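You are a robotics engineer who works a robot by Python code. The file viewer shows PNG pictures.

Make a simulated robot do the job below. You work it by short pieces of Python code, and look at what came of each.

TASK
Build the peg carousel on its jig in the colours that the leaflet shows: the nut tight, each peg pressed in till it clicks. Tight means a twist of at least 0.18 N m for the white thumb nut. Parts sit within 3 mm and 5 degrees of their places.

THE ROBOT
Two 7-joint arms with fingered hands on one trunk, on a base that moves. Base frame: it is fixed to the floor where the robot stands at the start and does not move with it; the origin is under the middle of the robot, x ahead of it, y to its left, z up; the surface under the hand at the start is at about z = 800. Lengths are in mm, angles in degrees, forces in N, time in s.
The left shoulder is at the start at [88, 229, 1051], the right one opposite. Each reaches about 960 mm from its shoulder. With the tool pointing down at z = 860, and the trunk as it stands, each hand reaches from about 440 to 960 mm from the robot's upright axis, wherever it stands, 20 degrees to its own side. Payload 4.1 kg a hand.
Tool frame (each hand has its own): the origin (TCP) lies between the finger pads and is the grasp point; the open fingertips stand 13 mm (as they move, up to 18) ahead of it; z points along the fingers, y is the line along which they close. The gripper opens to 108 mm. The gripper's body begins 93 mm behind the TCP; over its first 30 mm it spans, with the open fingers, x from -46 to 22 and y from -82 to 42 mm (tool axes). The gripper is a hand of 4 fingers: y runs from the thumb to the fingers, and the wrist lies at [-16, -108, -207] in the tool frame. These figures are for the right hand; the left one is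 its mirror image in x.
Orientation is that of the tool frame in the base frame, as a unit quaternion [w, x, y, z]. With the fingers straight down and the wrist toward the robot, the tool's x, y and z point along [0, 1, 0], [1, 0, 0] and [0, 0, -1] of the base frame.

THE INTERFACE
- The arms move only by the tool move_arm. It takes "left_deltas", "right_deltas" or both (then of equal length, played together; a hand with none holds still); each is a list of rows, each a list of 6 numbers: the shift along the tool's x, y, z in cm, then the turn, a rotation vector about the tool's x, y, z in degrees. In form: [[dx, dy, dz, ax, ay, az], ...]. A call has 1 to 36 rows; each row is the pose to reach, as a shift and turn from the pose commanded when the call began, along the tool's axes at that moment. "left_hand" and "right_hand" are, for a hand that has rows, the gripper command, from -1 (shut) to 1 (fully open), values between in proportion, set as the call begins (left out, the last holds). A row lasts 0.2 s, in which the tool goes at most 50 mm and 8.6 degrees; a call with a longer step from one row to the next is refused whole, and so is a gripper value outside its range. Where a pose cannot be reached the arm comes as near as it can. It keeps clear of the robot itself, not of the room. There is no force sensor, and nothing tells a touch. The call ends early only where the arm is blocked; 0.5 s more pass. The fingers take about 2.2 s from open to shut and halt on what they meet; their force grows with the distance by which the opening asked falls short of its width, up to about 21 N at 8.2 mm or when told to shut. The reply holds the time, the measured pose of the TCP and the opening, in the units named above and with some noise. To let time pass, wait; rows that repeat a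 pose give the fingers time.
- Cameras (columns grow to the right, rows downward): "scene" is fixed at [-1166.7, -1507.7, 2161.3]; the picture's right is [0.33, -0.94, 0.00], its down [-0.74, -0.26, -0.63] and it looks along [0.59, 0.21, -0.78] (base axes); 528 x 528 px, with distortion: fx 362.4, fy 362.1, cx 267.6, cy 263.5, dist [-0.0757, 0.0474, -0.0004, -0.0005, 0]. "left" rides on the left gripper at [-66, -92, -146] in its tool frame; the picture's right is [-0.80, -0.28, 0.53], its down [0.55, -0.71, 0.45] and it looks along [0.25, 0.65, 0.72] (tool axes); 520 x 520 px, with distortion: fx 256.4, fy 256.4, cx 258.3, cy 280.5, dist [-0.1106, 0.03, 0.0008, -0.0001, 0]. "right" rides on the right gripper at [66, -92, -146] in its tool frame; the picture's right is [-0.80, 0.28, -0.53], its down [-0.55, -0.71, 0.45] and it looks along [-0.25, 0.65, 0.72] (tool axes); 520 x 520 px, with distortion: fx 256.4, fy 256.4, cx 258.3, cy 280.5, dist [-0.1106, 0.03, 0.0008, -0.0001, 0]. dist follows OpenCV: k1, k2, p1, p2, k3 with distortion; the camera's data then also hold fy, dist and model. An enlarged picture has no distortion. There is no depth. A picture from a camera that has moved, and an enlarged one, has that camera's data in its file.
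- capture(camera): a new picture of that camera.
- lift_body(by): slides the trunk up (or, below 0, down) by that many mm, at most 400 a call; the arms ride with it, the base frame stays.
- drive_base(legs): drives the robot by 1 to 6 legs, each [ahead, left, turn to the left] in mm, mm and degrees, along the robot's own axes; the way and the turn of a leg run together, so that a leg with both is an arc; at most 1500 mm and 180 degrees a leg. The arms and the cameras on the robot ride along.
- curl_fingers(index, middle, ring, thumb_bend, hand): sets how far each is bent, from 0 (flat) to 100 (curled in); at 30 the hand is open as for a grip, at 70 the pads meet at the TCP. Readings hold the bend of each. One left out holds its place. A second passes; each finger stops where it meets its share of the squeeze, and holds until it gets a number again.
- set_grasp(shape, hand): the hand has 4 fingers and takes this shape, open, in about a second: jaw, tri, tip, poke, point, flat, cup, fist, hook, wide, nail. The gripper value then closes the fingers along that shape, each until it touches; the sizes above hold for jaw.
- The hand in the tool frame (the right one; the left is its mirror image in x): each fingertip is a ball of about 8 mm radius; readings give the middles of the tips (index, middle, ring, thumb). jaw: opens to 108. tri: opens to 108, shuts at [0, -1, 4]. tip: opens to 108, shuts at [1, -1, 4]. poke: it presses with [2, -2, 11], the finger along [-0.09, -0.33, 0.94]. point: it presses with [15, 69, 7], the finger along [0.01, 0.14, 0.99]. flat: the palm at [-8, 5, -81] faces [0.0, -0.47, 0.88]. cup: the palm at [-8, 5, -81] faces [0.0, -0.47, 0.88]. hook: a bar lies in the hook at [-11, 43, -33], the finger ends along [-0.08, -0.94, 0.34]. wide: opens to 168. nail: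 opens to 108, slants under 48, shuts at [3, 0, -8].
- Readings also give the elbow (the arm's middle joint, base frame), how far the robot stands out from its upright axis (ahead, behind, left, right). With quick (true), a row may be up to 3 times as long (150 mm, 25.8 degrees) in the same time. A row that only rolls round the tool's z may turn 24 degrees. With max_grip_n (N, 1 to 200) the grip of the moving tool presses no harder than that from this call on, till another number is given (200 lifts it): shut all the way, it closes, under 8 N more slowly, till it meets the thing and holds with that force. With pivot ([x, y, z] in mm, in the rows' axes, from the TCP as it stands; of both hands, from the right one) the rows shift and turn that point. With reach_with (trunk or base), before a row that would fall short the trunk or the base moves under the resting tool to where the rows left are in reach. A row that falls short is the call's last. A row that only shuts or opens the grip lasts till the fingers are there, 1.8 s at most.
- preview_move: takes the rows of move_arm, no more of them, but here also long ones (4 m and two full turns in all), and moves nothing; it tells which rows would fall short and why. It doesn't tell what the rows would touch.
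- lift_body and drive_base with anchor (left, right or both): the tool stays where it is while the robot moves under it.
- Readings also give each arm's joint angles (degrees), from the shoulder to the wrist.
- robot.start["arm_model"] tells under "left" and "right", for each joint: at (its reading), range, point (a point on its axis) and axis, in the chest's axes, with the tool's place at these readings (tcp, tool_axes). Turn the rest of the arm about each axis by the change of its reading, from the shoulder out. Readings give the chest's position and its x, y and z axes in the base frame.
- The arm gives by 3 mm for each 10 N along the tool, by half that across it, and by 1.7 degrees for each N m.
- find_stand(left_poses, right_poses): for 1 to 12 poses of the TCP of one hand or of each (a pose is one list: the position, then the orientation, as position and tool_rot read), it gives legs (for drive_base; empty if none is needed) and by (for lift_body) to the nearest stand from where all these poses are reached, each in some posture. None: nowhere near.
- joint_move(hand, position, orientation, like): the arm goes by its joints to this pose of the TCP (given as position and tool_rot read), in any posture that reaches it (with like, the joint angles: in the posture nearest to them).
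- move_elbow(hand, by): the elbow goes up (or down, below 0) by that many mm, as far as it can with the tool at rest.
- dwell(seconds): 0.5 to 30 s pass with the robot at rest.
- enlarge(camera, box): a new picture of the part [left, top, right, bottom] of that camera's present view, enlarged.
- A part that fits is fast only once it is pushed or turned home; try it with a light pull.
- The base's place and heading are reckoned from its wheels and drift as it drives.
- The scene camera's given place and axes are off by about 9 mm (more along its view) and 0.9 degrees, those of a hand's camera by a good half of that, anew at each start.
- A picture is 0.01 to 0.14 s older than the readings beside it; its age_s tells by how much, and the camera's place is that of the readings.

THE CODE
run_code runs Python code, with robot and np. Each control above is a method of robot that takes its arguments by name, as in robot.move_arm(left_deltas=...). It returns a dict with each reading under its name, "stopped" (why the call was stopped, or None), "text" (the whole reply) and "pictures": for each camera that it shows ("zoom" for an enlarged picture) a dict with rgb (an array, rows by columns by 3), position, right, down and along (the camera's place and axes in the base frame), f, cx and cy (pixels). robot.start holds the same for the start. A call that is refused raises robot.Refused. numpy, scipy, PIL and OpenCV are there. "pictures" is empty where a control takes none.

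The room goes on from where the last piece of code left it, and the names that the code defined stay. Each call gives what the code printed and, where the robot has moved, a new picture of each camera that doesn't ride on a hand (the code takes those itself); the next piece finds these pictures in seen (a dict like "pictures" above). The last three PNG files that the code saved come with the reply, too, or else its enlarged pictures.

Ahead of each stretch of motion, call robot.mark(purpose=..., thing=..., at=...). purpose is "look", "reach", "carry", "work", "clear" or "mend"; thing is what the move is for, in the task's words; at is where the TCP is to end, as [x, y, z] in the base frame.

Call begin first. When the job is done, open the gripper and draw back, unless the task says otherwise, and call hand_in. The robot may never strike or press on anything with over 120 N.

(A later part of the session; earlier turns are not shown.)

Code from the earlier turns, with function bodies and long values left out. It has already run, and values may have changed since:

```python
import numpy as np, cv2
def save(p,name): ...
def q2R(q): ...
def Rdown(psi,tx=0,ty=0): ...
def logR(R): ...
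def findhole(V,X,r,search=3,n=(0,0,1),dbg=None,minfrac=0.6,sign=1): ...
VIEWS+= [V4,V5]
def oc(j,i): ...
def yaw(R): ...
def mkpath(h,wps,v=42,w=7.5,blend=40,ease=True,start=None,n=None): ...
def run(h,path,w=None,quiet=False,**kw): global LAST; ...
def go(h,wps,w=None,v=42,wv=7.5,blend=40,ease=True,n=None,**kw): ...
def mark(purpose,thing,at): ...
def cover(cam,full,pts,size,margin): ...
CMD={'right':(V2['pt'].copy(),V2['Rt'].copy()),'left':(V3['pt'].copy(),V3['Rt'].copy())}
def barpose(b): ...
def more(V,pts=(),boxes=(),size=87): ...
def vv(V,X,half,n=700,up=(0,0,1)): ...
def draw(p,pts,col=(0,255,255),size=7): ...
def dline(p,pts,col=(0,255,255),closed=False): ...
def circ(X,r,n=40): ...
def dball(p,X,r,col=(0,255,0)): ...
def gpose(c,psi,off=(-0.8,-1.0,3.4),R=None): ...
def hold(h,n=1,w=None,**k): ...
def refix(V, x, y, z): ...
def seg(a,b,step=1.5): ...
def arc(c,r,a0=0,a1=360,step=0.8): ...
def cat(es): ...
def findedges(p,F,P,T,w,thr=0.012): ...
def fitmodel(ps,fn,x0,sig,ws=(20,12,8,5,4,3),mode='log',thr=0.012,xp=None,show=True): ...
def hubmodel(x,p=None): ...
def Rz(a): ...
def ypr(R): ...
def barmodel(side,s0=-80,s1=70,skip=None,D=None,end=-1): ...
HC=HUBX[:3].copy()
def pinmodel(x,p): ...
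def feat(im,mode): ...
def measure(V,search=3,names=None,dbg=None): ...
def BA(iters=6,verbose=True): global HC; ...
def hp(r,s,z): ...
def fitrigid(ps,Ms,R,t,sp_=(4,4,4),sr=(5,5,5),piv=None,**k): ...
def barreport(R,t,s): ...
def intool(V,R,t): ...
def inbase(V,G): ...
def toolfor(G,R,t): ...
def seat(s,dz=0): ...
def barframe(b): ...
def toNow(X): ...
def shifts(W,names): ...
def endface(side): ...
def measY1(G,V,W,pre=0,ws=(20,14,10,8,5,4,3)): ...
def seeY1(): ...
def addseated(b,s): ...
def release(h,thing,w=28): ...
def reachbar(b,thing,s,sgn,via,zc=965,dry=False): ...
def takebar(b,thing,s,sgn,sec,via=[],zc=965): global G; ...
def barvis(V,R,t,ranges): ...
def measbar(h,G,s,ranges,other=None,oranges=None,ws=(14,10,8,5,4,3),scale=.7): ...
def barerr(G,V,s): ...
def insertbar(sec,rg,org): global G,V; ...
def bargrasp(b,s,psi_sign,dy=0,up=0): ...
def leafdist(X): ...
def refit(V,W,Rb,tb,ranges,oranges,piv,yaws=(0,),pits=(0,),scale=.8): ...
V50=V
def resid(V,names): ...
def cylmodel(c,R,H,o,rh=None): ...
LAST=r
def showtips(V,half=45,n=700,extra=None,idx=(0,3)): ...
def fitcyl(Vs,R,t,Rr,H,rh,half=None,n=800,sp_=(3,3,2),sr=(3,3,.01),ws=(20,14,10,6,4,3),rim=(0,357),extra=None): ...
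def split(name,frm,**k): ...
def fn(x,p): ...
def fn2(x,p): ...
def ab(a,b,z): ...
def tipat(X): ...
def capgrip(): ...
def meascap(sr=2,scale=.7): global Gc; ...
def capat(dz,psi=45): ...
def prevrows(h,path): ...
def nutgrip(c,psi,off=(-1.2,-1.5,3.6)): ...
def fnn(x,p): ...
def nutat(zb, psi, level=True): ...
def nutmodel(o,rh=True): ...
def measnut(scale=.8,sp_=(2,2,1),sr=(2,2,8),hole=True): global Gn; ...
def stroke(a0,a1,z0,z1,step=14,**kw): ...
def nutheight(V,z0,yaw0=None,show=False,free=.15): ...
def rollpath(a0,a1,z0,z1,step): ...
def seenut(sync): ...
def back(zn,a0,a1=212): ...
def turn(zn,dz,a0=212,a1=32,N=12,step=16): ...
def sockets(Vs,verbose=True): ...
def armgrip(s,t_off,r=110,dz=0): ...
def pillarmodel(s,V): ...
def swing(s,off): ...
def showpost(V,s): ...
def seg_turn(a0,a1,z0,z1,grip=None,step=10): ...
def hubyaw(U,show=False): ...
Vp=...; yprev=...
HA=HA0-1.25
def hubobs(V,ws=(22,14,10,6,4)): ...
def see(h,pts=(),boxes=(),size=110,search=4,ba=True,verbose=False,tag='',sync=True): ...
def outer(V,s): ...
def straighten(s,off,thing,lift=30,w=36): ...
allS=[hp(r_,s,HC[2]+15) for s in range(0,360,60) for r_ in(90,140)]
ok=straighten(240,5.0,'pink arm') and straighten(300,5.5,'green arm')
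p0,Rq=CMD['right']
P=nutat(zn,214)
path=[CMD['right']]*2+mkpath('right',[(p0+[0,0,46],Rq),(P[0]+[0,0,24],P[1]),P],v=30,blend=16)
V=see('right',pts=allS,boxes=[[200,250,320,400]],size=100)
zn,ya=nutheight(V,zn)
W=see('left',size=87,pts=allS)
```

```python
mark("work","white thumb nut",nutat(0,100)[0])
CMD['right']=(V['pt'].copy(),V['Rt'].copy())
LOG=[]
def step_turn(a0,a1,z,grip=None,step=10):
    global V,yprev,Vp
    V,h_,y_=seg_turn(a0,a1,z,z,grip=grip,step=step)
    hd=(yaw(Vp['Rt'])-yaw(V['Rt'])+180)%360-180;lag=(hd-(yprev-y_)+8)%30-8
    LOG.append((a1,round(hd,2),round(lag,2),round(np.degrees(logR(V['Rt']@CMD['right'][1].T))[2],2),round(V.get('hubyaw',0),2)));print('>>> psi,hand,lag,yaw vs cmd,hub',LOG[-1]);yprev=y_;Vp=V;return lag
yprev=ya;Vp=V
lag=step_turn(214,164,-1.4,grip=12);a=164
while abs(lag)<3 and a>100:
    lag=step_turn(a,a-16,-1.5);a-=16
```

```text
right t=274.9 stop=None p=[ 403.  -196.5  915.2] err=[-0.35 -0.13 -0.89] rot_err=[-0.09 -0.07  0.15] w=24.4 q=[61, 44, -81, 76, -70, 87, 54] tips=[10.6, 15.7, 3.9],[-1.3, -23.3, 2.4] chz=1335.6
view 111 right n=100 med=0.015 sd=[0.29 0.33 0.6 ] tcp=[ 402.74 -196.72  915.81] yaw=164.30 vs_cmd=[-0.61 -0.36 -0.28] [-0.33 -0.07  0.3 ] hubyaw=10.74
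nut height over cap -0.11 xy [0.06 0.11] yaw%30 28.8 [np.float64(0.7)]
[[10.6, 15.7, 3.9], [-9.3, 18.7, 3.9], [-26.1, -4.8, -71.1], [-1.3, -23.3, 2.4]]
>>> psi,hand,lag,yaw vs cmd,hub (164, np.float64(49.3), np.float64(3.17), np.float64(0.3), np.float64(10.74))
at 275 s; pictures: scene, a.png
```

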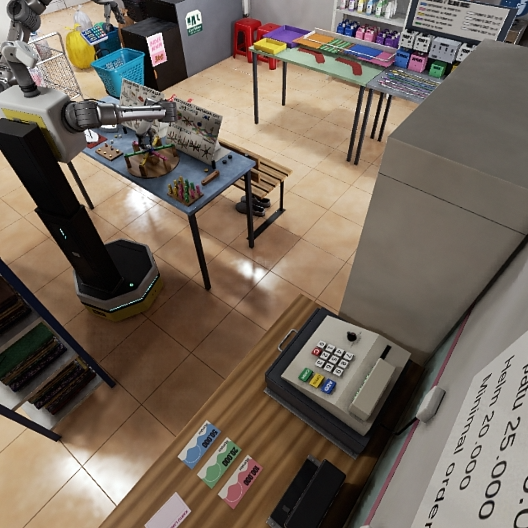

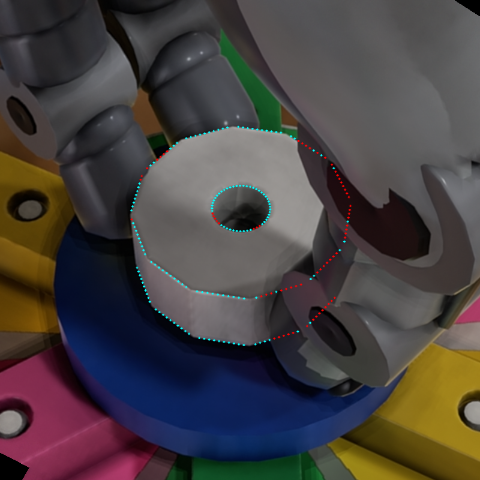

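```python
lag=0
while abs(lag)<3 and a>90:
    lag=step_turn(a,a-16,-1.5);a-=16
```

```text
right t=276.0 stop=None p=[ 403.1 -196.4  915. ] err=[-0.28 -0.48 -0.99] rot_err=[-0.32  0.35  0.25] w=24.7 q=[58, 47, -79, 78, -67, 80, 65] tips=[10.6, 15.7, 3.9],[-0.5, -22.3, 3.1] chz=1335.6
view 112 right n=100 med=0.001 sd=[0.23 0.38 0.6 ] tcp=[ 402.92 -196.57  915.96] yaw=148.34 vs_cmd=[-0.46 -0.64 -0.03] [-0.24  0.49  0.34] hubyaw=10.69
nut height over cap -0.07 xy [ 0.06 -0.02] yaw%30 12.0 [np.float64(0.72)]
[[10.6, 15.7, 3.9], [-9.3, 18.7, 3.9], [-27.7, -3.6, -71.4], [-0.5, -22.3, 3.1]]
>>> psi,hand,lag,yaw vs cmd,hub (148, np.float64(15.96), np.float64(-0.86), np.float64(0.34), np.float64(10.69))
right t=277.1 stop=None p=[ 403.5 -196.9  914. ] err=[-0.05 -1.39 -1.99] rot_err=[-0.08  0.21  0.2 ] w=23.6 q=[55, 51, -76, 82, -66, 71, 77] tips=[9.9, 17.2, 3.6],[-0.5, -22.3, 3.1] chz=1334.1
view 113 right n=100 med=0.009 sd=[0.19 0.4  0.6 ] tcp=[ 402.97 -195.64  915.75] yaw=132.36 vs_cmd=[-0.57 -0.12 -0.24] [-0.29  0.37  0.37] hubyaw=10.95
nut height over cap -0.26 xy [-0.02  0.05] yaw%30 26.6 [np.float64(0.62)]
[[9.9, 17.2, 3.6], [-9.4, 18.2, 3.6], [-27.7, -3.6, -71.4], [-0.5, -22.3, 3.1]]
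>>> psi,hand,lag,yaw vs cmd,hub (132, np.float64(15.98), np.float64(0.54), np.float64(0.37), np.float64(10.95))
right t=278.2 stop=None p=[ 403.7 -196.4  914.3] err=[-0.11 -1.23 -1.69] rot_err=[0.03 0.36 0.24] w=24.0 q=[52, 54, -75, 87, -66, 61, 90] tips=[8.1, 16.7, 3.8],[-0.5, -22.3, 3.1] chz=1334.0
view 114 right n=100 med=0.020 sd=[0.18 0.4  0.6 ] tcp=[ 403.   -195.29  916.06] yaw=116.27 vs_cmd=[-0.82 -0.13  0.07] [-0.16  0.43  0.27] hubyaw=10.84
nut height over cap -0.19 xy [-0.04 -0.02] yaw%30 9.7 [np.float64(0.7)]
[[8.1, 16.7, 3.8], [-9.7, 18.6, 4.2], [-27.7, -3.6, -71.4], [-0.5, -22.3, 3.1]]
>>> psi,hand,lag,yaw vs cmd,hub (116, np.float64(16.09), np.float64(-0.8), np.float64(0.27), np.float64(10.84))
right t=279.3 stop=None p=[ 403.7 -194.1  916.2] err=[-0.48  0.81  0.21] rot_err=[0.08 0.35 0.1 ] w=26.0 q=[50, 58, -75, 92, -68, 50, 105] tips=[9.7, 16.4, 3.9],[-1.1, -23.3, 2.7] chz=1334.1
view 115 right n=102 med=0.017 sd=[0.17 0.27 0.4 ] tcp=[ 403.25 -195.22  916.26] yaw=100.20 vs_cmd=[-0.92 -0.31  0.27] [0.16 0.54 0.2 ] hubyaw=10.52
nut height over cap -0.17 xy [-0.1  -0.04] yaw%30 25.7 [np.float64(0.68)]
[[9.7, 16.4, 3.9], [-9.6, 17.8, 3.8], [-27.7, -3.6, -71.4], [-1.1, -23.3, 2.7]]
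>>> psi,hand,lag,yaw vs cmd,hub (100, np.float64(16.07), np.float64(2.06), np.float64(0.2), np.float64(10.52))
right t=280.4 stop=None p=[ 404.5 -195.2  915.1] err=[-0.09 -0.45 -0.89] rot_err=[0.01 0.23 0.27] w=23.1 q=[50, 61, -76, 97, -75, 39, 123] tips=[9.7, 16.4, 3.9],[-1.1, -23.3, 2.7] chz=1334.1
view 116 right n=105 med=0.040 sd=[0.16 0.21 0.33] tcp=[ 404.02 -194.41  916.39] yaw=84.45 vs_cmd=[-0.56  0.35  0.4 ] [0.18 0.49 0.45] hubyaw=10.66
nut height over cap -0.29 xy [ 0.02 -0.05] yaw%30 10.7 [np.float64(0.62)]
[[9.7, 16.4, 3.9], [-9.6, 17.8, 3.8], [-27.7, -3.6, -71.4], [-1.1, -23.3, 2.7]]
>>> psi,hand,lag,yaw vs cmd,hub (84, np.float64(15.75), np.float64(0.74), np.float64(0.45), np.float64(10.66))
at 280 s; pictures: scene, a.png
```

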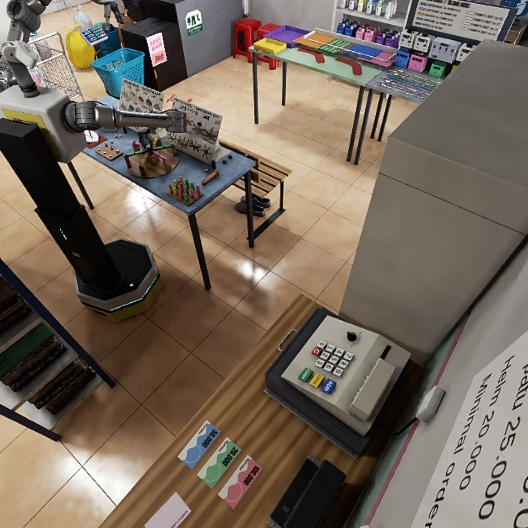

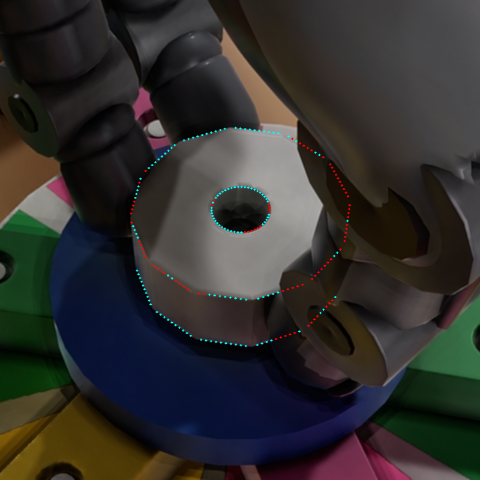

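```python
lag=0
while abs(lag)<3 and a>55:
    lag=step_turn(a,a-16,-1.6);a-=16
more(V,pts=allS,size=110);so=sockets([V])
```

```text
right t=281.5 stop=None p=[ 404.9 -194.8  914.7] err=[-0.13 -0.08 -1.19] rot_err=[0.04 0.22 0.1 ] w=24.5 q=[53, 64, -80, 102, -90, 29, 152] tips=[9.7, 16.4, 3.9],[-1.1, -23.3, 2.7] chz=1334.1
view 117 right n=106 med=0.023 sd=[0.17 0.18 0.28] tcp=[ 404.57 -194.05  915.93] yaw=68.20 vs_cmd=[-0.45  0.67  0.05] [0.24 0.37 0.2 ] hubyaw=10.62
nut height over cap -0.31 xy [ 0.03 -0.15] yaw%30 25.9 [np.float64(0.67)]
[[9.7, 16.4, 3.9], [-9.6, 17.8, 3.8], [-27.7, -3.6, -71.4], [-1.1, -23.3, 2.7]]
>>> psi,hand,lag,yaw vs cmd,hub (68, np.float64(16.25), np.float64(1.44), np.float64(0.2), np.float64(10.62))
right t=282.8 stop=None p=[ 405.2 -194.   916.4] err=[-0.26  0.82  0.52] rot_err=[0.18 0.18 0.44] w=23.2 q=[26, 54, -41, 107, -117, 52, 171] tips=[10.4, 13.8, 4.0],[-1.5, -22.6, 2.7] chz=1338.4
view 118 right n=105 med=0.042 sd=[0.2  0.17 0.33] tcp=[ 404.85 -193.67  916.29] yaw=52.54 vs_cmd=[-0.61  1.15  0.41] [0.27 0.3  0.54] hubyaw=10.74
nut height over cap -0.29 xy [-0.04  0.04] yaw%30 13.9 [np.float64(0.67)]
[[10.4, 13.8, 4.0], [-9.6, 17.8, 3.8], [-27.7, -3.6, -71.4], [-1.5, -22.6, 2.7]]
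>>> psi,hand,lag,yaw vs cmd,hub (52, np.float64(15.66), np.float64(3.68), np.float64(0.54), np.float64(10.74))
Y2 90 []
Y2 140 []
P1 90 [(118, [0.16, 1.3])]
P1 140 [(118, [-0.01, 2.35])]
G2 90 [(118, [0.08, -0.67])]
G2 140 [(118, [0.11, -1.15])]
Y1 90 [(118, [0.42, 0.54])]
Y1 140 []
P2 90 [(118, [-0.19, -0.43])]
P2 140 []
G1 90 [(118, [-0.32, -2.49])]
G1 140 [(118, [-0.29, -4.35])]
at 283 s; pictures: scene, a.png
```

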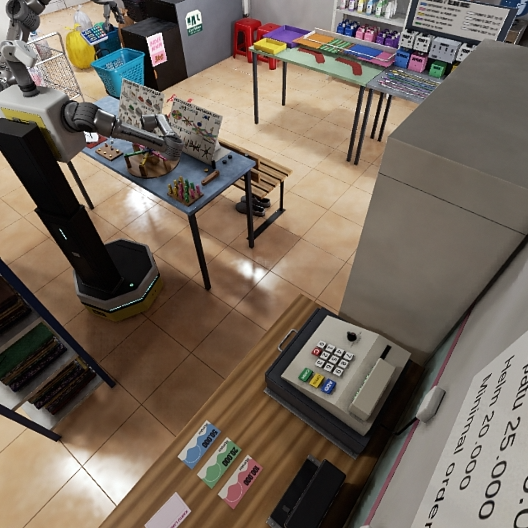

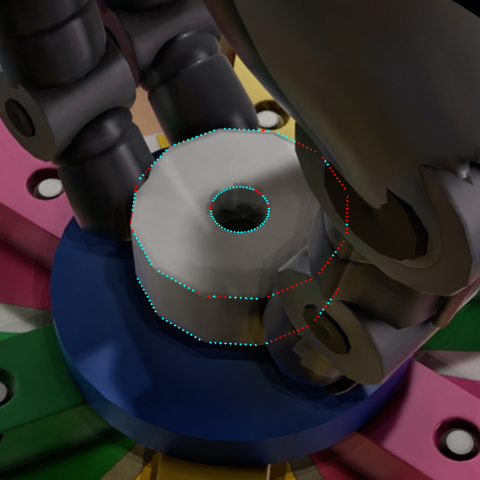

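```python
def relbar(V,s,r_=90):
    x1,p=hubyaw(V);X=hp(r_,s,HC[2]+15);f=findhole(V,X,3.4,search=9)
    if f is None:return None
    d=f[0][:2]-x1[:2];a=np.degrees(np.arctan2(d[1],d[0]))-x1[3]-s;return np.radians((a+180)%360-180)*r_,x1[3]
def pushpose(t):
    Rt=Rdown(HA+300+90);c=hp(114,300,HC[2]+9.5)+Rz(HA+300)@[0,t,0];return c-Rt@np.array([-1.5,0,3.2]),Rt
p0,Rq=CMD['right'];mark("mend","green arm",pushpose(10)[0])
P=pushpose(0)
path=[CMD['right']]*2+mkpath('right',[(p0+[0,0,24],Rq),(np.r_[P[0][:2],938],P[1]),P],v=32,blend=16)+[pushpose(t) for t in(4,8,11)]
print(prevrows('right',path));run('right',path,w=40)
V=see('right',pts=allS,sync=False);print(relbar(V,300),LAST['right_fingertips'][3])
save(showtips(V,75,700,idx=(3,)),'a.png')
```

```text
every row is in reach
right t=286.8 stop=None p=[ 486.5 -274.5  892.8] err=[-0.11 -0.06 -1.58] rot_err=[0.14 0.31 0.03] w=41.0 q=[23, 50, -30, 92, -115, 53, 162] tips=[8.8, 27.8, 4.1],[-1.9, -28.2, 3.1] chz=1339.5
view 119 right n=104 med=0.007 sd=[0.12 0.15 0.18] tcp=[ 486.68 -274.26  894.22] yaw=40.82 vs_cmd=[ 0.07  0.18 -0.16] [0.24 0.29 0.13] hubyaw=11.59
119 right dxy [-0.01  0.  ] dyaw 0.91 +- 0.08 [np.float64(0.65)]
(np.float64(-2.3574564002810545), np.float64(11.601089592593688)) [-1.9, -28.2, 3.1]
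at 287 s; pictures: scene, a.png
```

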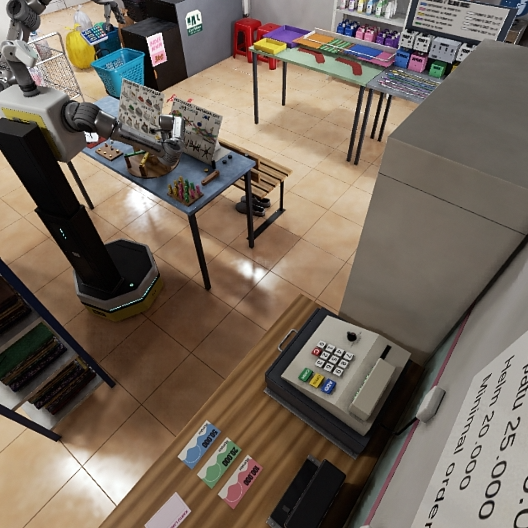

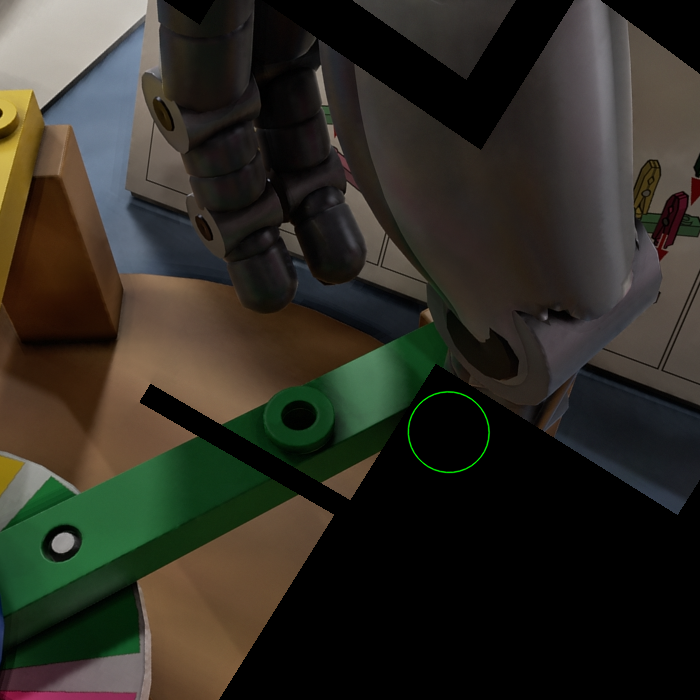

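```python
def relbar(V,s,r_=90):
    x1,p=hubyaw(V);X=hp(r_,s,HC[2]+15);f=findhole(V,X,3.4,search=9)
    if f is None:return None
    d=f[0][:2]-x1[:2];a=np.degrees(np.arctan2(d[1],d[0]))-x1[3]-s;return round(np.radians((a+180)%360-180)*r_,2),round(x1[3],2)
for t in(14.5,17):
    run('right',[pushpose(t-1),pushpose(t)])
    V=see('right',pts=allS,sync=False);o=relbar(V,300);print(t,o)
    if o is None or o[0]>-0.9:break
save(showtips(V,75,500,idx=(3,)),'a.png')
```

```text
right t=287.4 stop=None p=[ 489.8 -272.8  894.4] err=[ 0.54 -0.64  0.02] rot_err=[0.14 0.31 0.03] w=41.1 q=[23, 49, -30, 91, -115, 53, 162] tips=[8.8, 27.8, 4.1],[-1.9, -28.2, 3.1] chz=1339.5
view 120 right n=104 med=0.025 sd=[0.13 0.15 0.18] tcp=[ 489.42 -272.48  893.93] yaw=40.78 vs_cmd=[ 0.16 -0.32 -0.45] [0.21 0.22 0.09] hubyaw=12.95
120 right dxy [-0.08  0.  ] dyaw 2.28 +- 0.07 [np.float64(0.66)]
14.5 (np.float64(-2.31), np.float64(12.97))
right t=288.1 stop=None p=[ 492.  -271.5  893.8] err=[ 0.85 -0.97 -0.58] rot_err=[-0.01  0.26  0.03] w=38.7 q=[24, 49, -30, 91, -116, 54, 162] tips=[8.8, 27.8, 4.1],[-3.2, -30.0, 3.7] chz=1339.5
view 121 right n=103 med=0.037 sd=[0.12 0.15 0.18] tcp=[ 491.47 -270.49  894.78] yaw=40.77 vs_cmd=[0.32 0.04 0.4 ] [0.2  0.23 0.09] hubyaw=13.01
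121 right dxy [-0.08 -0.01] dyaw 2.36 +- 0.07 [np.float64(0.65)]
17 (np.float64(-2.03), np.float64(13.05))
at 288 s; pictures: scene, a.png
```

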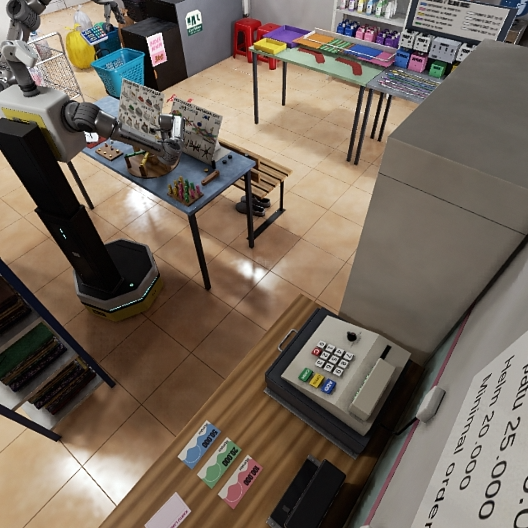

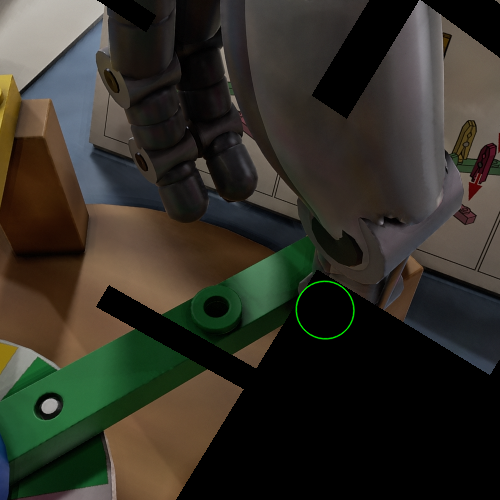

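```python
for t in(19.5,21.5):
    run('right',[pushpose(t-1),pushpose(t)])
    V=see('right',pts=allS,sync=False);o=relbar(V,300);print(t,o)
    if o is None or o[0]>-0.9 or o[1]>13.6:break
save(showtips(V,75,400,idx=(3,)),'a.png')
```

```text
right t=288.8 stop=None p=[ 492.7 -270.   894. ] err=[-0.34 -1.1  -0.38] rot_err=[0.14 0.31 0.03] w=40.0 q=[24, 49, -30, 91, -116, 54, 162] tips=[8.8, 27.8, 4.1],[-2.0, -28.6, 2.7] chz=1339.5
view 122 right n=103 med=0.032 sd=[0.12 0.15 0.18] tcp=[ 492.91 -269.41  894.27] yaw=40.78 vs_cmd=[-0.12 -0.51 -0.11] [0.22 0.25 0.09] hubyaw=12.96
122 right dxy [-0.08  0.  ] dyaw 2.33 +- 0.08 [np.float64(0.63)]
19.5 (np.float64(1.44), np.float64(13.02))
at 289 s; pictures: scene, a.png
```

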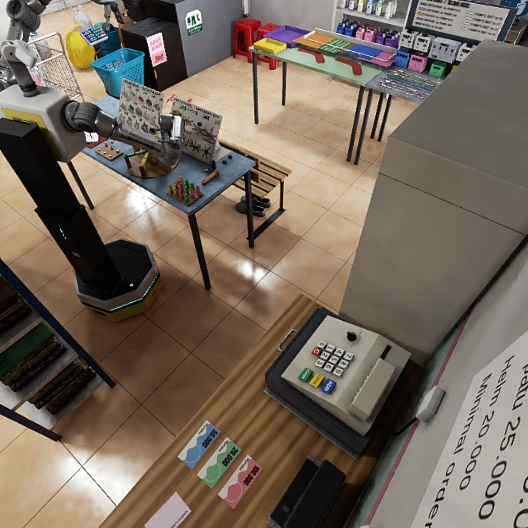

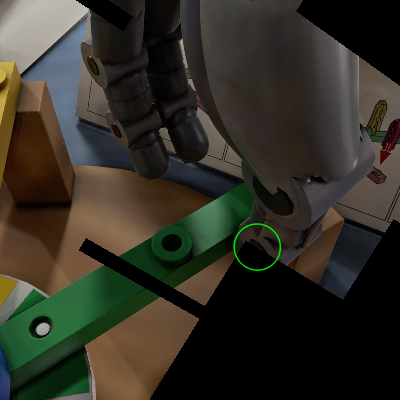

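```python
p0,Rq=CMD['right'];zn=-0.2;P=nutat(zn,190)
mark("reach","white thumb nut",P[0])
pb=pushpose(10)
path=mkpath('right',[pb,(pb[0]+[0,0,46],Rdown(55)),(P[0]+[0,0,26],Rdown(175)),P],v=32,blend=12)
print(prevrows('right',path));run('right',path,w=44)
HA=13.0
allS=[hp(r_,s,HC[2]+15) for s in range(0,360,60) for r_ in(90,140)]
V=see('right',pts=allS,boxes=[[200,250,320,400]],size=100);zn,ya=nutheight(V,zn);so=sockets([V])
```

```text
every row is in reach
right t=293.7 stop=None p=[ 403.6 -196.8  917.6] err=[0.09 0.26 0.32] rot_err=[-0.16 -0.01 -0.02] w=43.3 q=[59, 38, -74, 74, -85, 102, 38] tips=[8.7, 30.0, 3.9],[-2.8, -30.4, 2.5] chz=1339.9
view 123 right n=100 med=0.006 sd=[0.37 0.23 0.6 ] tcp=[ 403.39 -197.33  917.59] yaw=-169.77 vs_cmd=[-0.12 -0.27  0.31] [-0.32  0.01  0.23] hubyaw=13.20
nut height over cap -0.53 xy [-0.    0.07] yaw%30 17.1 [np.float64(0.75)]
Y2 90 [(123, [0.14, -0.25])]
Y2 140 []
P1 90 [(123, [0.24, 1.15])]
P1 140 [(123, [0.19, 2.35])]
G2 90 []
G2 140 []
Y1 90 [(123, [0.0, 0.97])]
Y1 140 [(123, [0.02, 1.89])]
P2 90 [(123, [-0.54, -0.03])]
P2 140 [(123, [-0.57, -0.1])]
G1 90 [(123, [-0.36, 1.75])]
G1 140 []
at 294 s; pictures: scene, a.png
```

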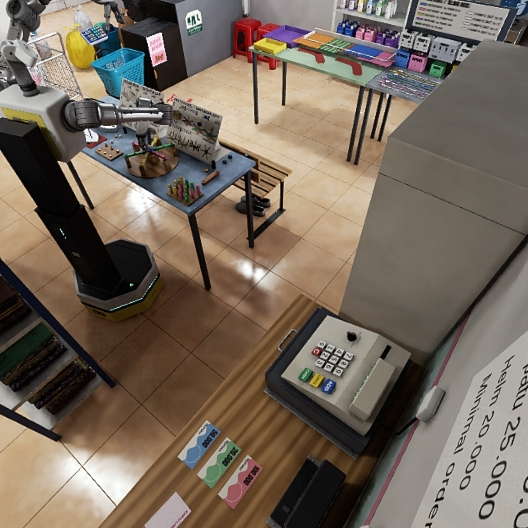

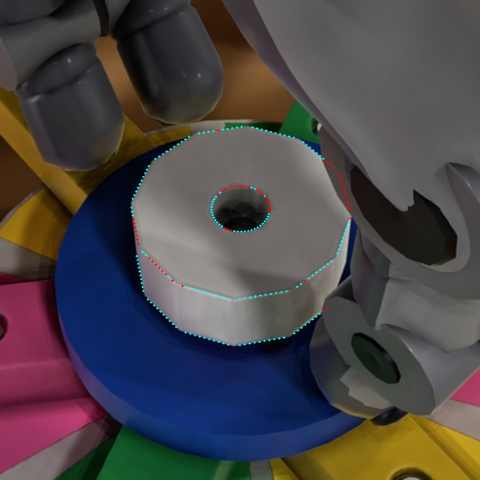

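```python
Gn=(Rdown(0).T,np.array([-0.5,-1.5,-1.0]));HA=10.7
mark("work","white thumb nut",nutat(-1,130)[0])
CMD['right']=(V['pt'].copy(),V['Rt'].copy());zn=-0.4;LOG=[];yprev=ya;Vp=V
run('right',[nutat(zn,190.2)]*4+[nutat(-1.0,190.2)]*2,w=0,max_grip_n=200,quiet=True)
a=190.2
for k in range(4):
    lag=step_turn(a,a-12,-1.0,step=6);a-=12
    if lag>9:break
```

```text
right t=296.5 stop=None p=[ 404.7 -196.3  914.7] err=[ 1.31  0.45 -0.98] rot_err=[ 0.    0.   -0.14] w=21.9 q=[57, 39, -71, 74, -82, 99, 46] tips=[10.4, 16.7, 3.5],[-1.1, -20.8, 2.4] chz=1339.9
view 124 right n=100 med=0.005 sd=[0.34 0.28 0.59] tcp=[ 403.58 -196.66  915.15] yaw=178.12 vs_cmd=[ 0.19  0.09 -0.54] [-0.1   0.1  -0.08] hubyaw=10.62
nut height over cap -0.49 xy [0.07 0.1 ] yaw%30 9.1 [np.float64(0.67)]
[[10.4, 16.7, 3.5], [-10.1, 17.1, 3.8], [-27.2, -3.8, -71.3], [-1.1, -20.8, 2.4]]
>>> psi,hand,lag,yaw vs cmd,hub (178.2, np.float64(12.11), np.float64(4.1), np.float64(-0.08), np.float64(10.62))
right t=297.7 stop=None p=[ 404.5 -196.   914.8] err=[ 1.18  0.43 -0.89] rot_err=[ 0.23 -0.11  0.15] w=20.9 q=[55, 41, -69, 74, -79, 95, 54] tips=[11.5, 16.9, 4.2],[-1.1, -20.8, 2.4] chz=1339.9
view 125 right n=100 med=0.007 sd=[0.29 0.32 0.6 ] tcp=[ 403.51 -196.2   915.38] yaw=166.54 vs_cmd=[ 0.19  0.23 -0.31] [-0.08 -0.1   0.34] hubyaw=10.64
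nut height over cap -0.40 xy [0.1 0.1] yaw%30 29.9 [np.float64(0.65)]
[[11.5, 16.9, 4.2], [-10.1, 17.1, 3.8], [-27.2, -3.8, -71.3], [-1.1, -20.8, 2.4]]
>>> psi,hand,lag,yaw vs cmd,hub (166.2, np.float64(11.58), np.float64(2.36), np.float64(0.34), np.float64(10.64))
right t=298.8 stop=None p=[ 403.5 -196.   915.2] err=[ 0.17  0.11 -0.48] rot_err=[0.04 0.16 0.07] w=20.9 q=[52, 43, -66, 76, -77, 90, 63] tips=[11.5, 16.9, 4.2],[-1.1, -20.8, 2.4] chz=1339.9
view 126 right n=100 med=0.016 sd=[0.24 0.35 0.59] tcp=[ 403.57 -195.44  915.53] yaw=154.50 vs_cmd=[ 0.24  0.67 -0.15] [-0.04  0.11  0.3 ] hubyaw=10.71
nut height over cap -0.43 xy [0.06 0.  ] yaw%30 22.0 [np.float64(0.67)]
[[11.5, 16.9, 4.2], [-7.8, 17.7, 4.4], [-27.2, -3.8, -71.3], [-1.1, -20.8, 2.4]]
>>> psi,hand,lag,yaw vs cmd,hub (154.2, np.float64(12.04), np.float64(4.15), np.float64(0.3), np.float64(10.71))
right t=299.9 stop=None p=[ 405.5 -194.5  914.1] err=[ 2.1   1.3  -1.59] rot_err=[0.16 0.2  0.78] w=21.1 q=[50, 45, -64, 78, -76, 85, 71] tips=[9.7, 18.0, 4.3],[-1.1, -20.8, 2.4] chz=1339.5
view 127 right n=100 med=0.020 sd=[0.2  0.38 0.6 ] tcp=[ 404.34 -194.48  915.67] yaw=142.98 vs_cmd=[ 0.95  1.32 -0.02] [0.1  0.18 0.78] hubyaw=10.53
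nut height over cap -0.33 xy [-0.08 -0.07] yaw%30 16.0 [np.float64(0.69)]
[[9.7, 18.0, 4.3], [-10.2, 15.9, 2.7], [-27.2, -3.8, -71.3], [-1.1, -20.8, 2.4]]
>>> psi,hand,lag,yaw vs cmd,hub (142.2, np.float64(11.52), np.float64(5.52), np.float64(0.78), np.float64(10.53))
at 300 s; pictures: scene, a.png
```

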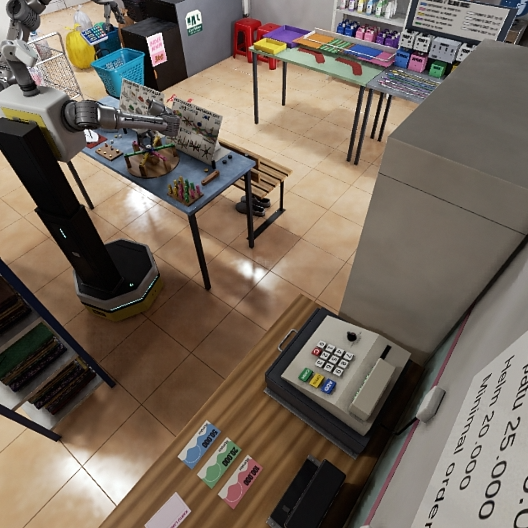

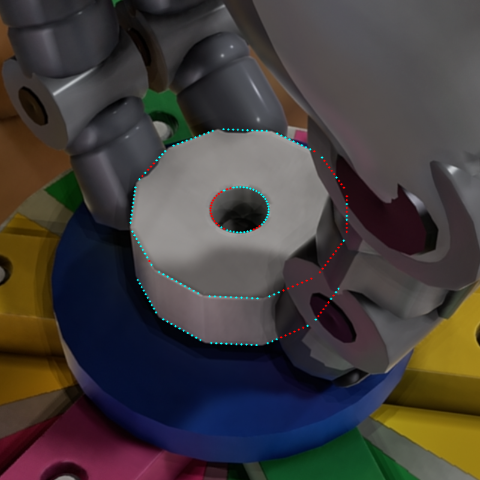

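```python
for k in range(2):
    lag=step_turn(a,a-12,-1.0,step=6);a-=12
    if lag>9:break
Vt=V;rt=q2R(LAST['right_tool_rot'])
mark("clear","white thumb nut",CMD['right'][0])
hold('right',2,w=46)
V=seenut(False);h_,y2=nutheight(V,-0.4)
print('spring-back of the wrist, deg: camera fit',np.degrees(logR(V['Rt']@Vt['Rt'].T)),' camera given',np.degrees(logR(V['Rt0']@Vt['Rt0'].T)),' reading',np.degrees(logR(q2R(LAST['right_tool_rot'])@rt.T)),' nut',y2-yprev)
print(LOG)
```

```text
right t=301.0 stop=None p=[ 406.5 -194.6  914.5] err=[ 2.97  0.91 -1.19] rot_err=[ 0.25 -0.03  0.66] w=20.9 q=[47, 48, -62, 81, -75, 78, 81] tips=[9.7, 18.0, 4.3],[-1.1, -20.8, 2.4] chz=1339.4
view 128 right n=100 med=0.019 sd=[0.18 0.4  0.6 ] tcp=[ 405.18 -194.02  915.8 ] yaw=130.82 vs_cmd=[1.65 1.49 0.12] [0.25 0.16 0.62] hubyaw=10.48
nut height over cap -0.34 xy [-0.07 -0.08] yaw%30 7.5 [np.float64(0.71)]
[[9.7, 18.0, 4.3], [-10.6, 15.0, 2.5], [-27.2, -3.8, -71.3], [-1.1, -20.8, 2.4]]
>>> psi,hand,lag,yaw vs cmd,hub (130.2, np.float64(12.16), np.float64(3.71), np.float64(0.62), np.float64(10.48))
right t=302.1 stop=None p=[ 406.8 -195.   915.2] err=[ 3.06  0.25 -0.49] rot_err=[ 0.53 -0.22  0.51] w=20.5 q=[44, 50, -60, 85, -76, 71, 90] tips=[9.7, 18.0, 4.3],[-1.1, -21.7, 3.2] chz=1339.4
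view 129 right n=100 med=0.028 sd=[0.16 0.4  0.59] tcp=[ 406.11 -194.    916.31] yaw=118.83 vs_cmd=[2.37 1.26 0.63] [ 0.45 -0.13  0.63] hubyaw=10.39
nut height over cap -0.25 xy [-0.17 -0.11] yaw%30 29.9 [np.float64(0.68)]
[[9.7, 18.0, 4.3], [-9.5, 14.6, 3.0], [-27.2, -3.8, -71.3], [-1.1, -21.7, 3.2]]
>>> psi,hand,lag,yaw vs cmd,hub (118.19999999999999, np.float64(11.99), np.float64(4.43), np.float64(0.63), np.float64(10.39))
right t=303.6 stop=None p=[ 404.5 -194.5  914.7] err=[ 0.76  0.75 -0.99] rot_err=[ 0.5  -0.11 -0.32] w=46.5 q=[44, 50, -60, 85, -76, 71, 91] tips=[9.0, 30.3, 3.9],[-3.2, -30.9, 2.5] chz=1340.0
view 130 right n=100 med=0.016 sd=[0.16 0.4  0.59] tcp=[ 404.31 -194.61  915.34] yaw=117.94 vs_cmd=[ 0.57  0.64 -0.34] [ 0.37  0.12 -0.26] hubyaw=11.77
nut height over cap -0.66 xy [-0.03  0.12] yaw%30 2.1 [np.float64(0.88)]
spring-back of the wrist, deg: camera fit [-0.08  0.24 -0.89]  camera given [-0.06  0.24 -0.89]  reading [-0.03  0.11 -0.83]  nut -27.796290601044937
[(178.2, np.float64(12.11), np.float64(4.1), np.float64(-0.08), np.float64(10.62)), (166.2, np.float64(11.58), np.float64(2.36), np.float64(0.34), np.float64(10.64)), (154.2, np.float64(12.04), np.float64(4.15), np.float64(0.3), np.float64(10.71)), (142.2, np.float64(11.52), np.float64(5.52), np.float64(0.78), np.float64(10.53)), (130.2, np.float64(12.16), np.float64(3.71), np.float64(0.62), np.float64(10.48)), (118.19999999999999, np.float64(11.99), np.float64(4.43), np.float64(0.63), np.float64(10.39))]
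at 304 s; pictures: scene, a.png
```

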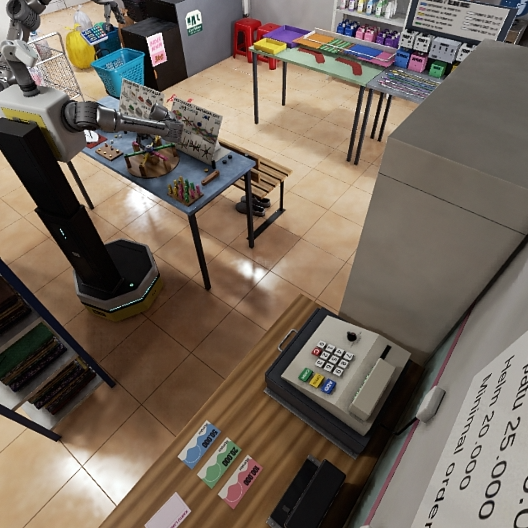

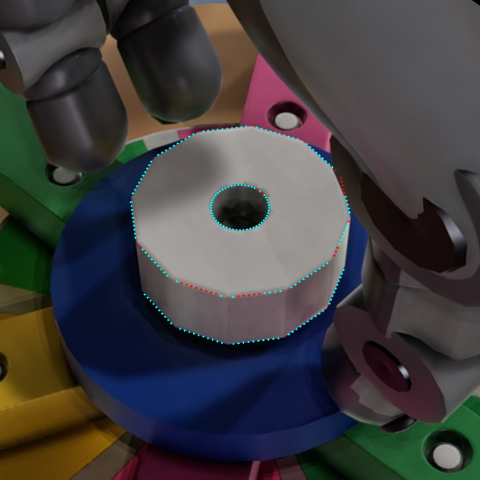

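```python
x1,p=hubyaw(V);HA=x1[3];allS=[hp(r_,s,HC[2]+15) for s in range(0,360,60) for r_ in(90,140)]
more(V,pts=allS,size=110);Vn=V;W=see('left',size=87,pts=allS);so=sockets([V,W])
PD=dict(w=8,t=6.5,zb=3.5,zs=45,zt=58,wt=4.5,rc=6)
def pegedges(o,D=None,zmax=99,zmin=-99,step=1.0):
    """visible edges of a peg seen from o (peg frame: origin at the collar's underside, x wide, y thick)"""
    D=D or PD;w,t,zb,zs,zt,wt,rc=[D[k] for k in('w','t','zb','zs','zt','wt','rc')];es=[]
    def sg(a,b,n):
        a=np.array(a,float);b=np.array(b,float);return a+np.outer((np.arange(n)+.5)/n*.9+.05,b-a),np.tile((b-a)/np.linalg.norm(b-a),(n,1))
    fx={s:o[0]*s>10 for s in(1,-1)};fy={s:o[1]*s>9 for s in(1,-1)}
    ft={s:(o[0]*s-8)*13+(o[2]-45)*3.5>30 for s in(1,-1)}
    for sx in(1,-1):
        for sy in(1,-1):
            if fx[sx] or fy[sy]:es.append(sg([sx*w,sy*t,zb],[sx*w,sy*t,zs],36))
            if ft[sx] or fy[sy]:es.append(sg([sx*w,sy*t,zs],[sx*wt,sy*t,zt],12))
        es.append(sg([sx*wt,-t,zt],[sx*wt,t,zt],12))
        if fx[sx]:es.append(sg([sx*w,-t,zb],[sx*w,t,zb],14))
        if ft[sx] and not fx[sx]:es.append(sg([sx*w,-t,zs],[sx*w,t,zs],12))
    for sy in(1,-1):es.append(sg([-wt,sy*t,zt],[wt,sy*t,zt],8))
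    return cat(es)
V0=VIEWS[0];V6=VIEWS[6]
top0=refix(V0,*oc(780,808),872);top3=refix(V0,*oc(1072,902),872);top8=refix(V0,*oc(718,1000),872);print(top0,top3,top8)
e=(top3-top0)[:2];RA=np.degrees(np.arctan2(e[1],e[0]));print(RA,np.linalg.norm(e)/3,np.linalg.norm(top8-top0)/2)
keys=['w','t','zb','zs','zt','wt']
def rackpos(x,i,j): return np.r_[x[:2],x[2]]+Rz(x[3])@[j*x[4],-i*x[5],0]
ps=[vv(V50,[215,-560,845],(75,60),1100),vv(V0,[200,-545,850],100,900,up=(1,0,0)),vv(V6,[200,-480,850],65,800,up=(1,0,0))]
ps[0]['pegs']=[(0,0),(0,1),(0,2),(0,3)];ps[1]['pegs']=[(i,j) for i in(0,1) for j in range(4)];ps[2]['pegs']=[(0,0),(1,0),(2,0)]
x0=np.r_[top0[:2],814,RA,43.4,43.4,[PD[k] for k in keys]]
def fn(x,p):
    D=dict(PD);D.update(zip(keys,x[6:]));R=Rz(x[3]);es=[]
    for i,j in p['pegs']:
        o=Rz(x0[3]).T@(p['position']-rackpos(x0,i,j));P,T=pegedges(o,D);es.append((P@R.T+rackpos(x,i,j),T@R.T))
    return cat(es)
x,sd,inl=fitmodel(ps,fn,x0,[3,3,.01,2,2,2,2,2,4,4,4,2],ws=(20,14,10,7,5,4,3));print(x,sd,inl);RX=x
save(ps[0],'a.png');save(np.hstack([cv2.resize(ps[1]['rgb'],(800,800)),ps[2]['rgb']]),'b.png')
```

```text
130 right dxy [-0.04  0.  ] dyaw 1.10 +- 0.10 [np.float64(0.51)]
view 131 left n=16 med=0.026 sd=[0.41 0.38 0.3 ] tcp=[ 575.32  -69.67 1507.69] yaw=0.06 vs_cmd=[-0.03  0.21  0.07] [-0.02 -0.01 -0.03] hubyaw=0.00
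Y2 90 [(130, [-0.28, -0.67]), (131, [-0.91, -0.67])]
Y2 140 [(130, [-0.41, -0.65]), (131, [-0.87, -0.66])]
P1 90 [(131, [-0.32, 1.82])]
P1 140 [(131, [-0.34, 2.88])]
G2 90 [(130, [-0.28, -0.69]), (131, [0.3, 0.19])]
G2 140 [(130, [-0.25, -1.2])]
Y1 90 [(130, [0.2, 0.5])]
Y1 140 [(130, [0.24, 1.17])]
P2 90 [(130, [-0.51, -0.53])]
P2 140 []
G1 90 [(130, [-0.5, 1.14])]
G1 140 [(131, [-0.64, 1.1])]
[ 248.46 -492.57  872.  ] [ 207.6  -616.49  872.  ] [ 167.05 -465.63  872.  ]
-108.25086039778714 43.493541224152615 42.874806804907855
[ 248.62 -491.67  814.   -108.19   43.96   44.06    7.51    5.95    4.58   49.72   59.98    4.04] [0.03 0.03 0.01 0.02 0.02 0.03 0.03 0.02 0.12 0.33 0.05 0.03] [np.float64(0.8), np.float64(0.82), np.float64(0.74)]
at 304 s; pictures: a.png, b.png
```

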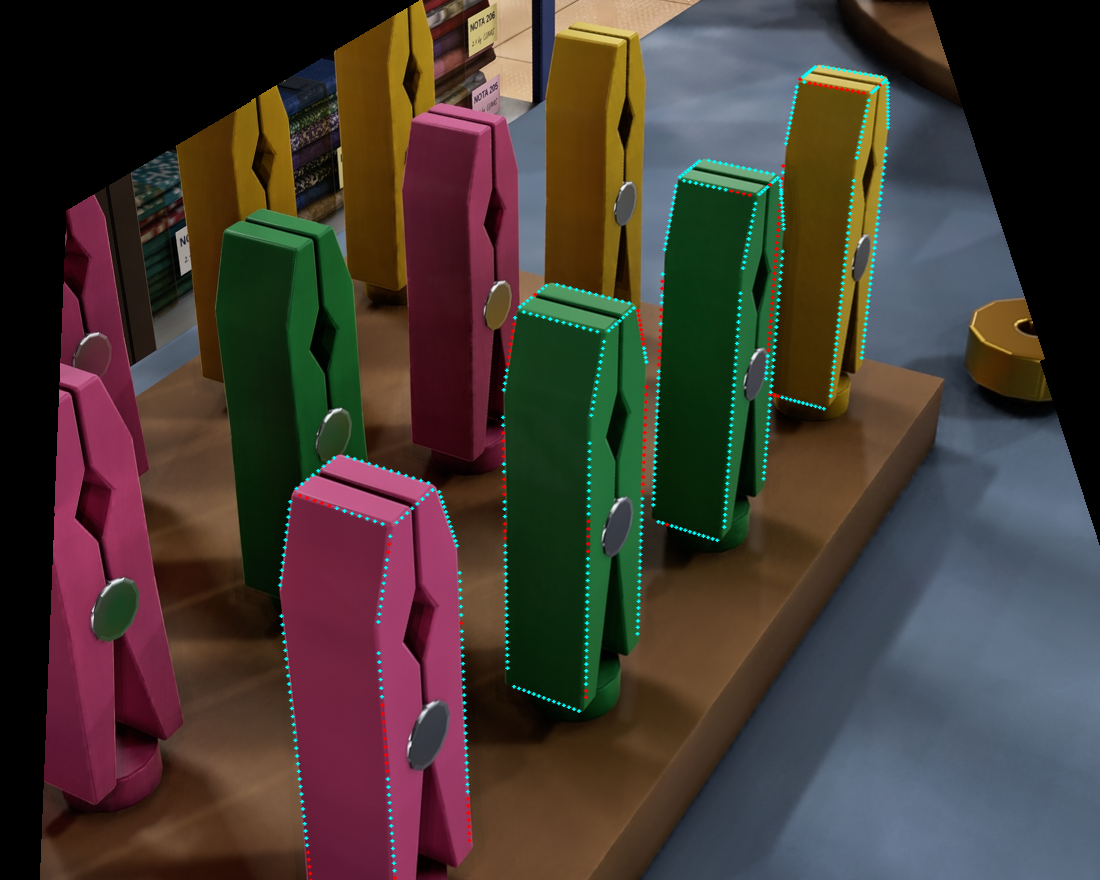

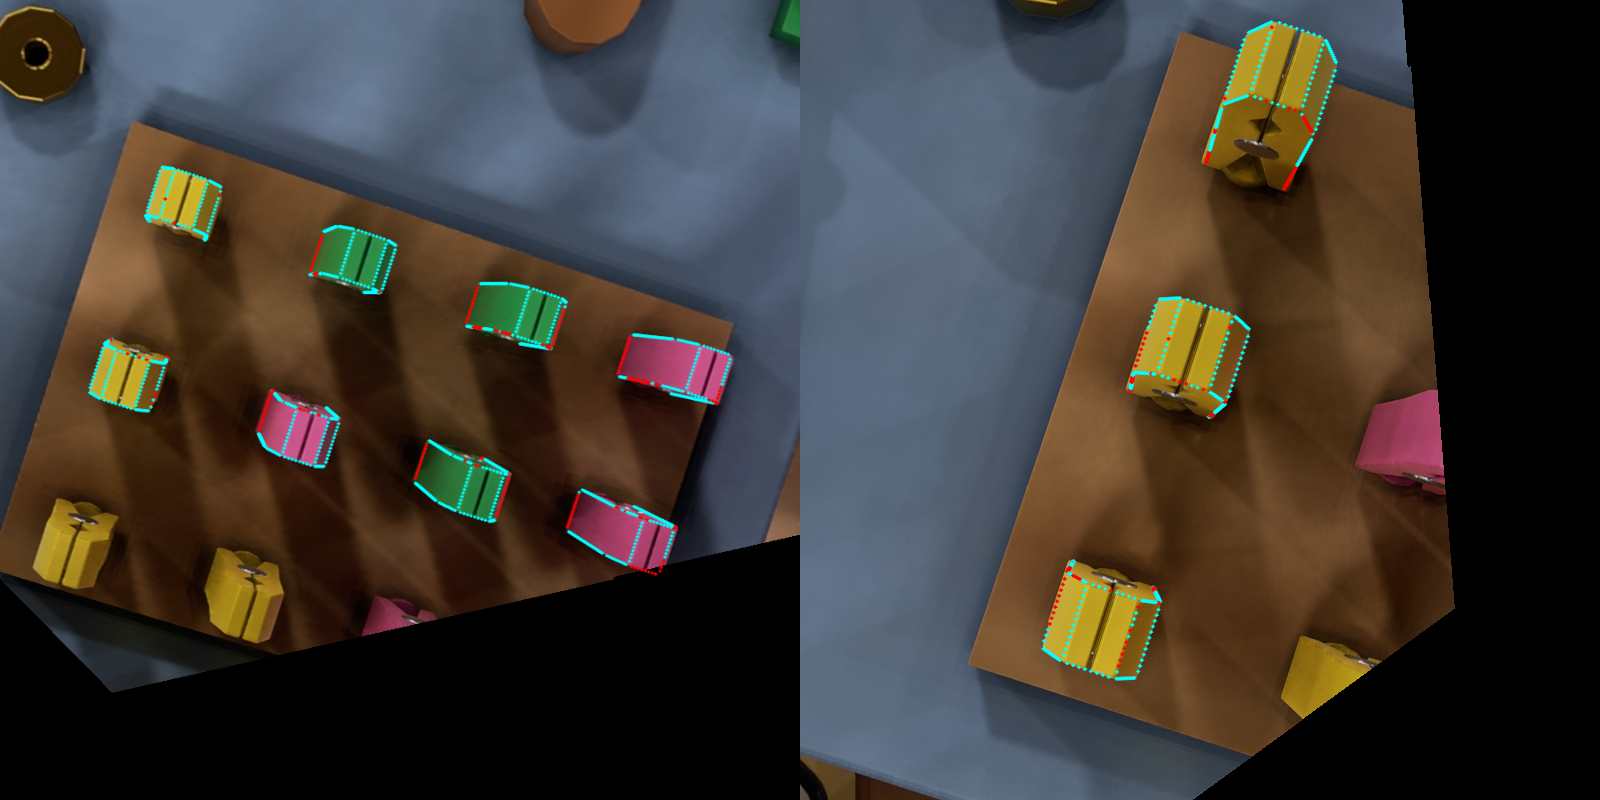

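```python
import os,glob
print(sorted(glob.glob('*.png'))[-60:], os.getcwd())
for k in ['text']: print(LAST[k][:2500])
p=robot.capture(camera='scene')['pictures']['scene']
print(p.keys())
```

```text
['a.png', 'b.png', 'c.png', 'leaf.png', 'left.png', 'oL.png', 'oR.png', 'right.png', 'scene_big.png', 'z0.png', 'z1.png', 'z2.png', 'z3.png'] /workdir/runs/start0
clock: 303.6
left_position: [574.4, -70.5, 1506.5]
left_tool_rot: [-0.001, 0.706, 0.708, 0.0]
left_gripper_width: 107.8
left_shape: jaw
left_bend: [30.0, 30.0, 30.0, 30.0]
left_fingertips: [[-8.5, 60.7, 4.6], [10.0, 61.6, 3.6], [27.6, 62.6, -0.4], [7.9, -61.1, 0.9]]
left_joint angles: [124.3, 33.9, -77.7, 54.0, -88.9, 88.5, -132.5]
left_elbow: [293.3, 213.8, 1604.0]
right_position: [404.5, -194.5, 914.7]
right_tool_rot: [0.002, -0.241, 0.971, 0.004]
right_gripper_width: 46.5
right_shape: tri
right_bend: [53.0, 53.0, 95.0, 53.0]
right_fingertips: [[9.0, 30.3, 3.9], [-9.0, 31.7, 4.0], [-26.7, -8.5, -59.6], [-3.2, -30.9, 2.5]]
right_joint angles: [43.6, 50.3, -59.8, 85.0, -75.7, 70.7, 91.0]
right_elbow: [232.0, -513.2, 1176.3]
right joints allow a turn about the tool's z of: [60.0, -360.0]
trunk travel left (down, up): [-845.0, 95.0]
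robot x, y, heading: [-100.1, -28.8, 0.2]
stands out: [755.0, 289.0, 315.0, 564.0]
chest position: [-93.4, -31.2, 1340.0]
chest axes: [[1.0, 0.0011, -0.0045], [-0.0011, 1.0, 0.0013], [0.0045, -0.0013, 1.0]]
dict_keys(['position', 'right', 'down', 'along', 'f', 'cx', 'cy', 'fy', 'dist', 'model', 'age_s', 'rgb'])
at 304 s; pictures: none, as the robot has not moved
```

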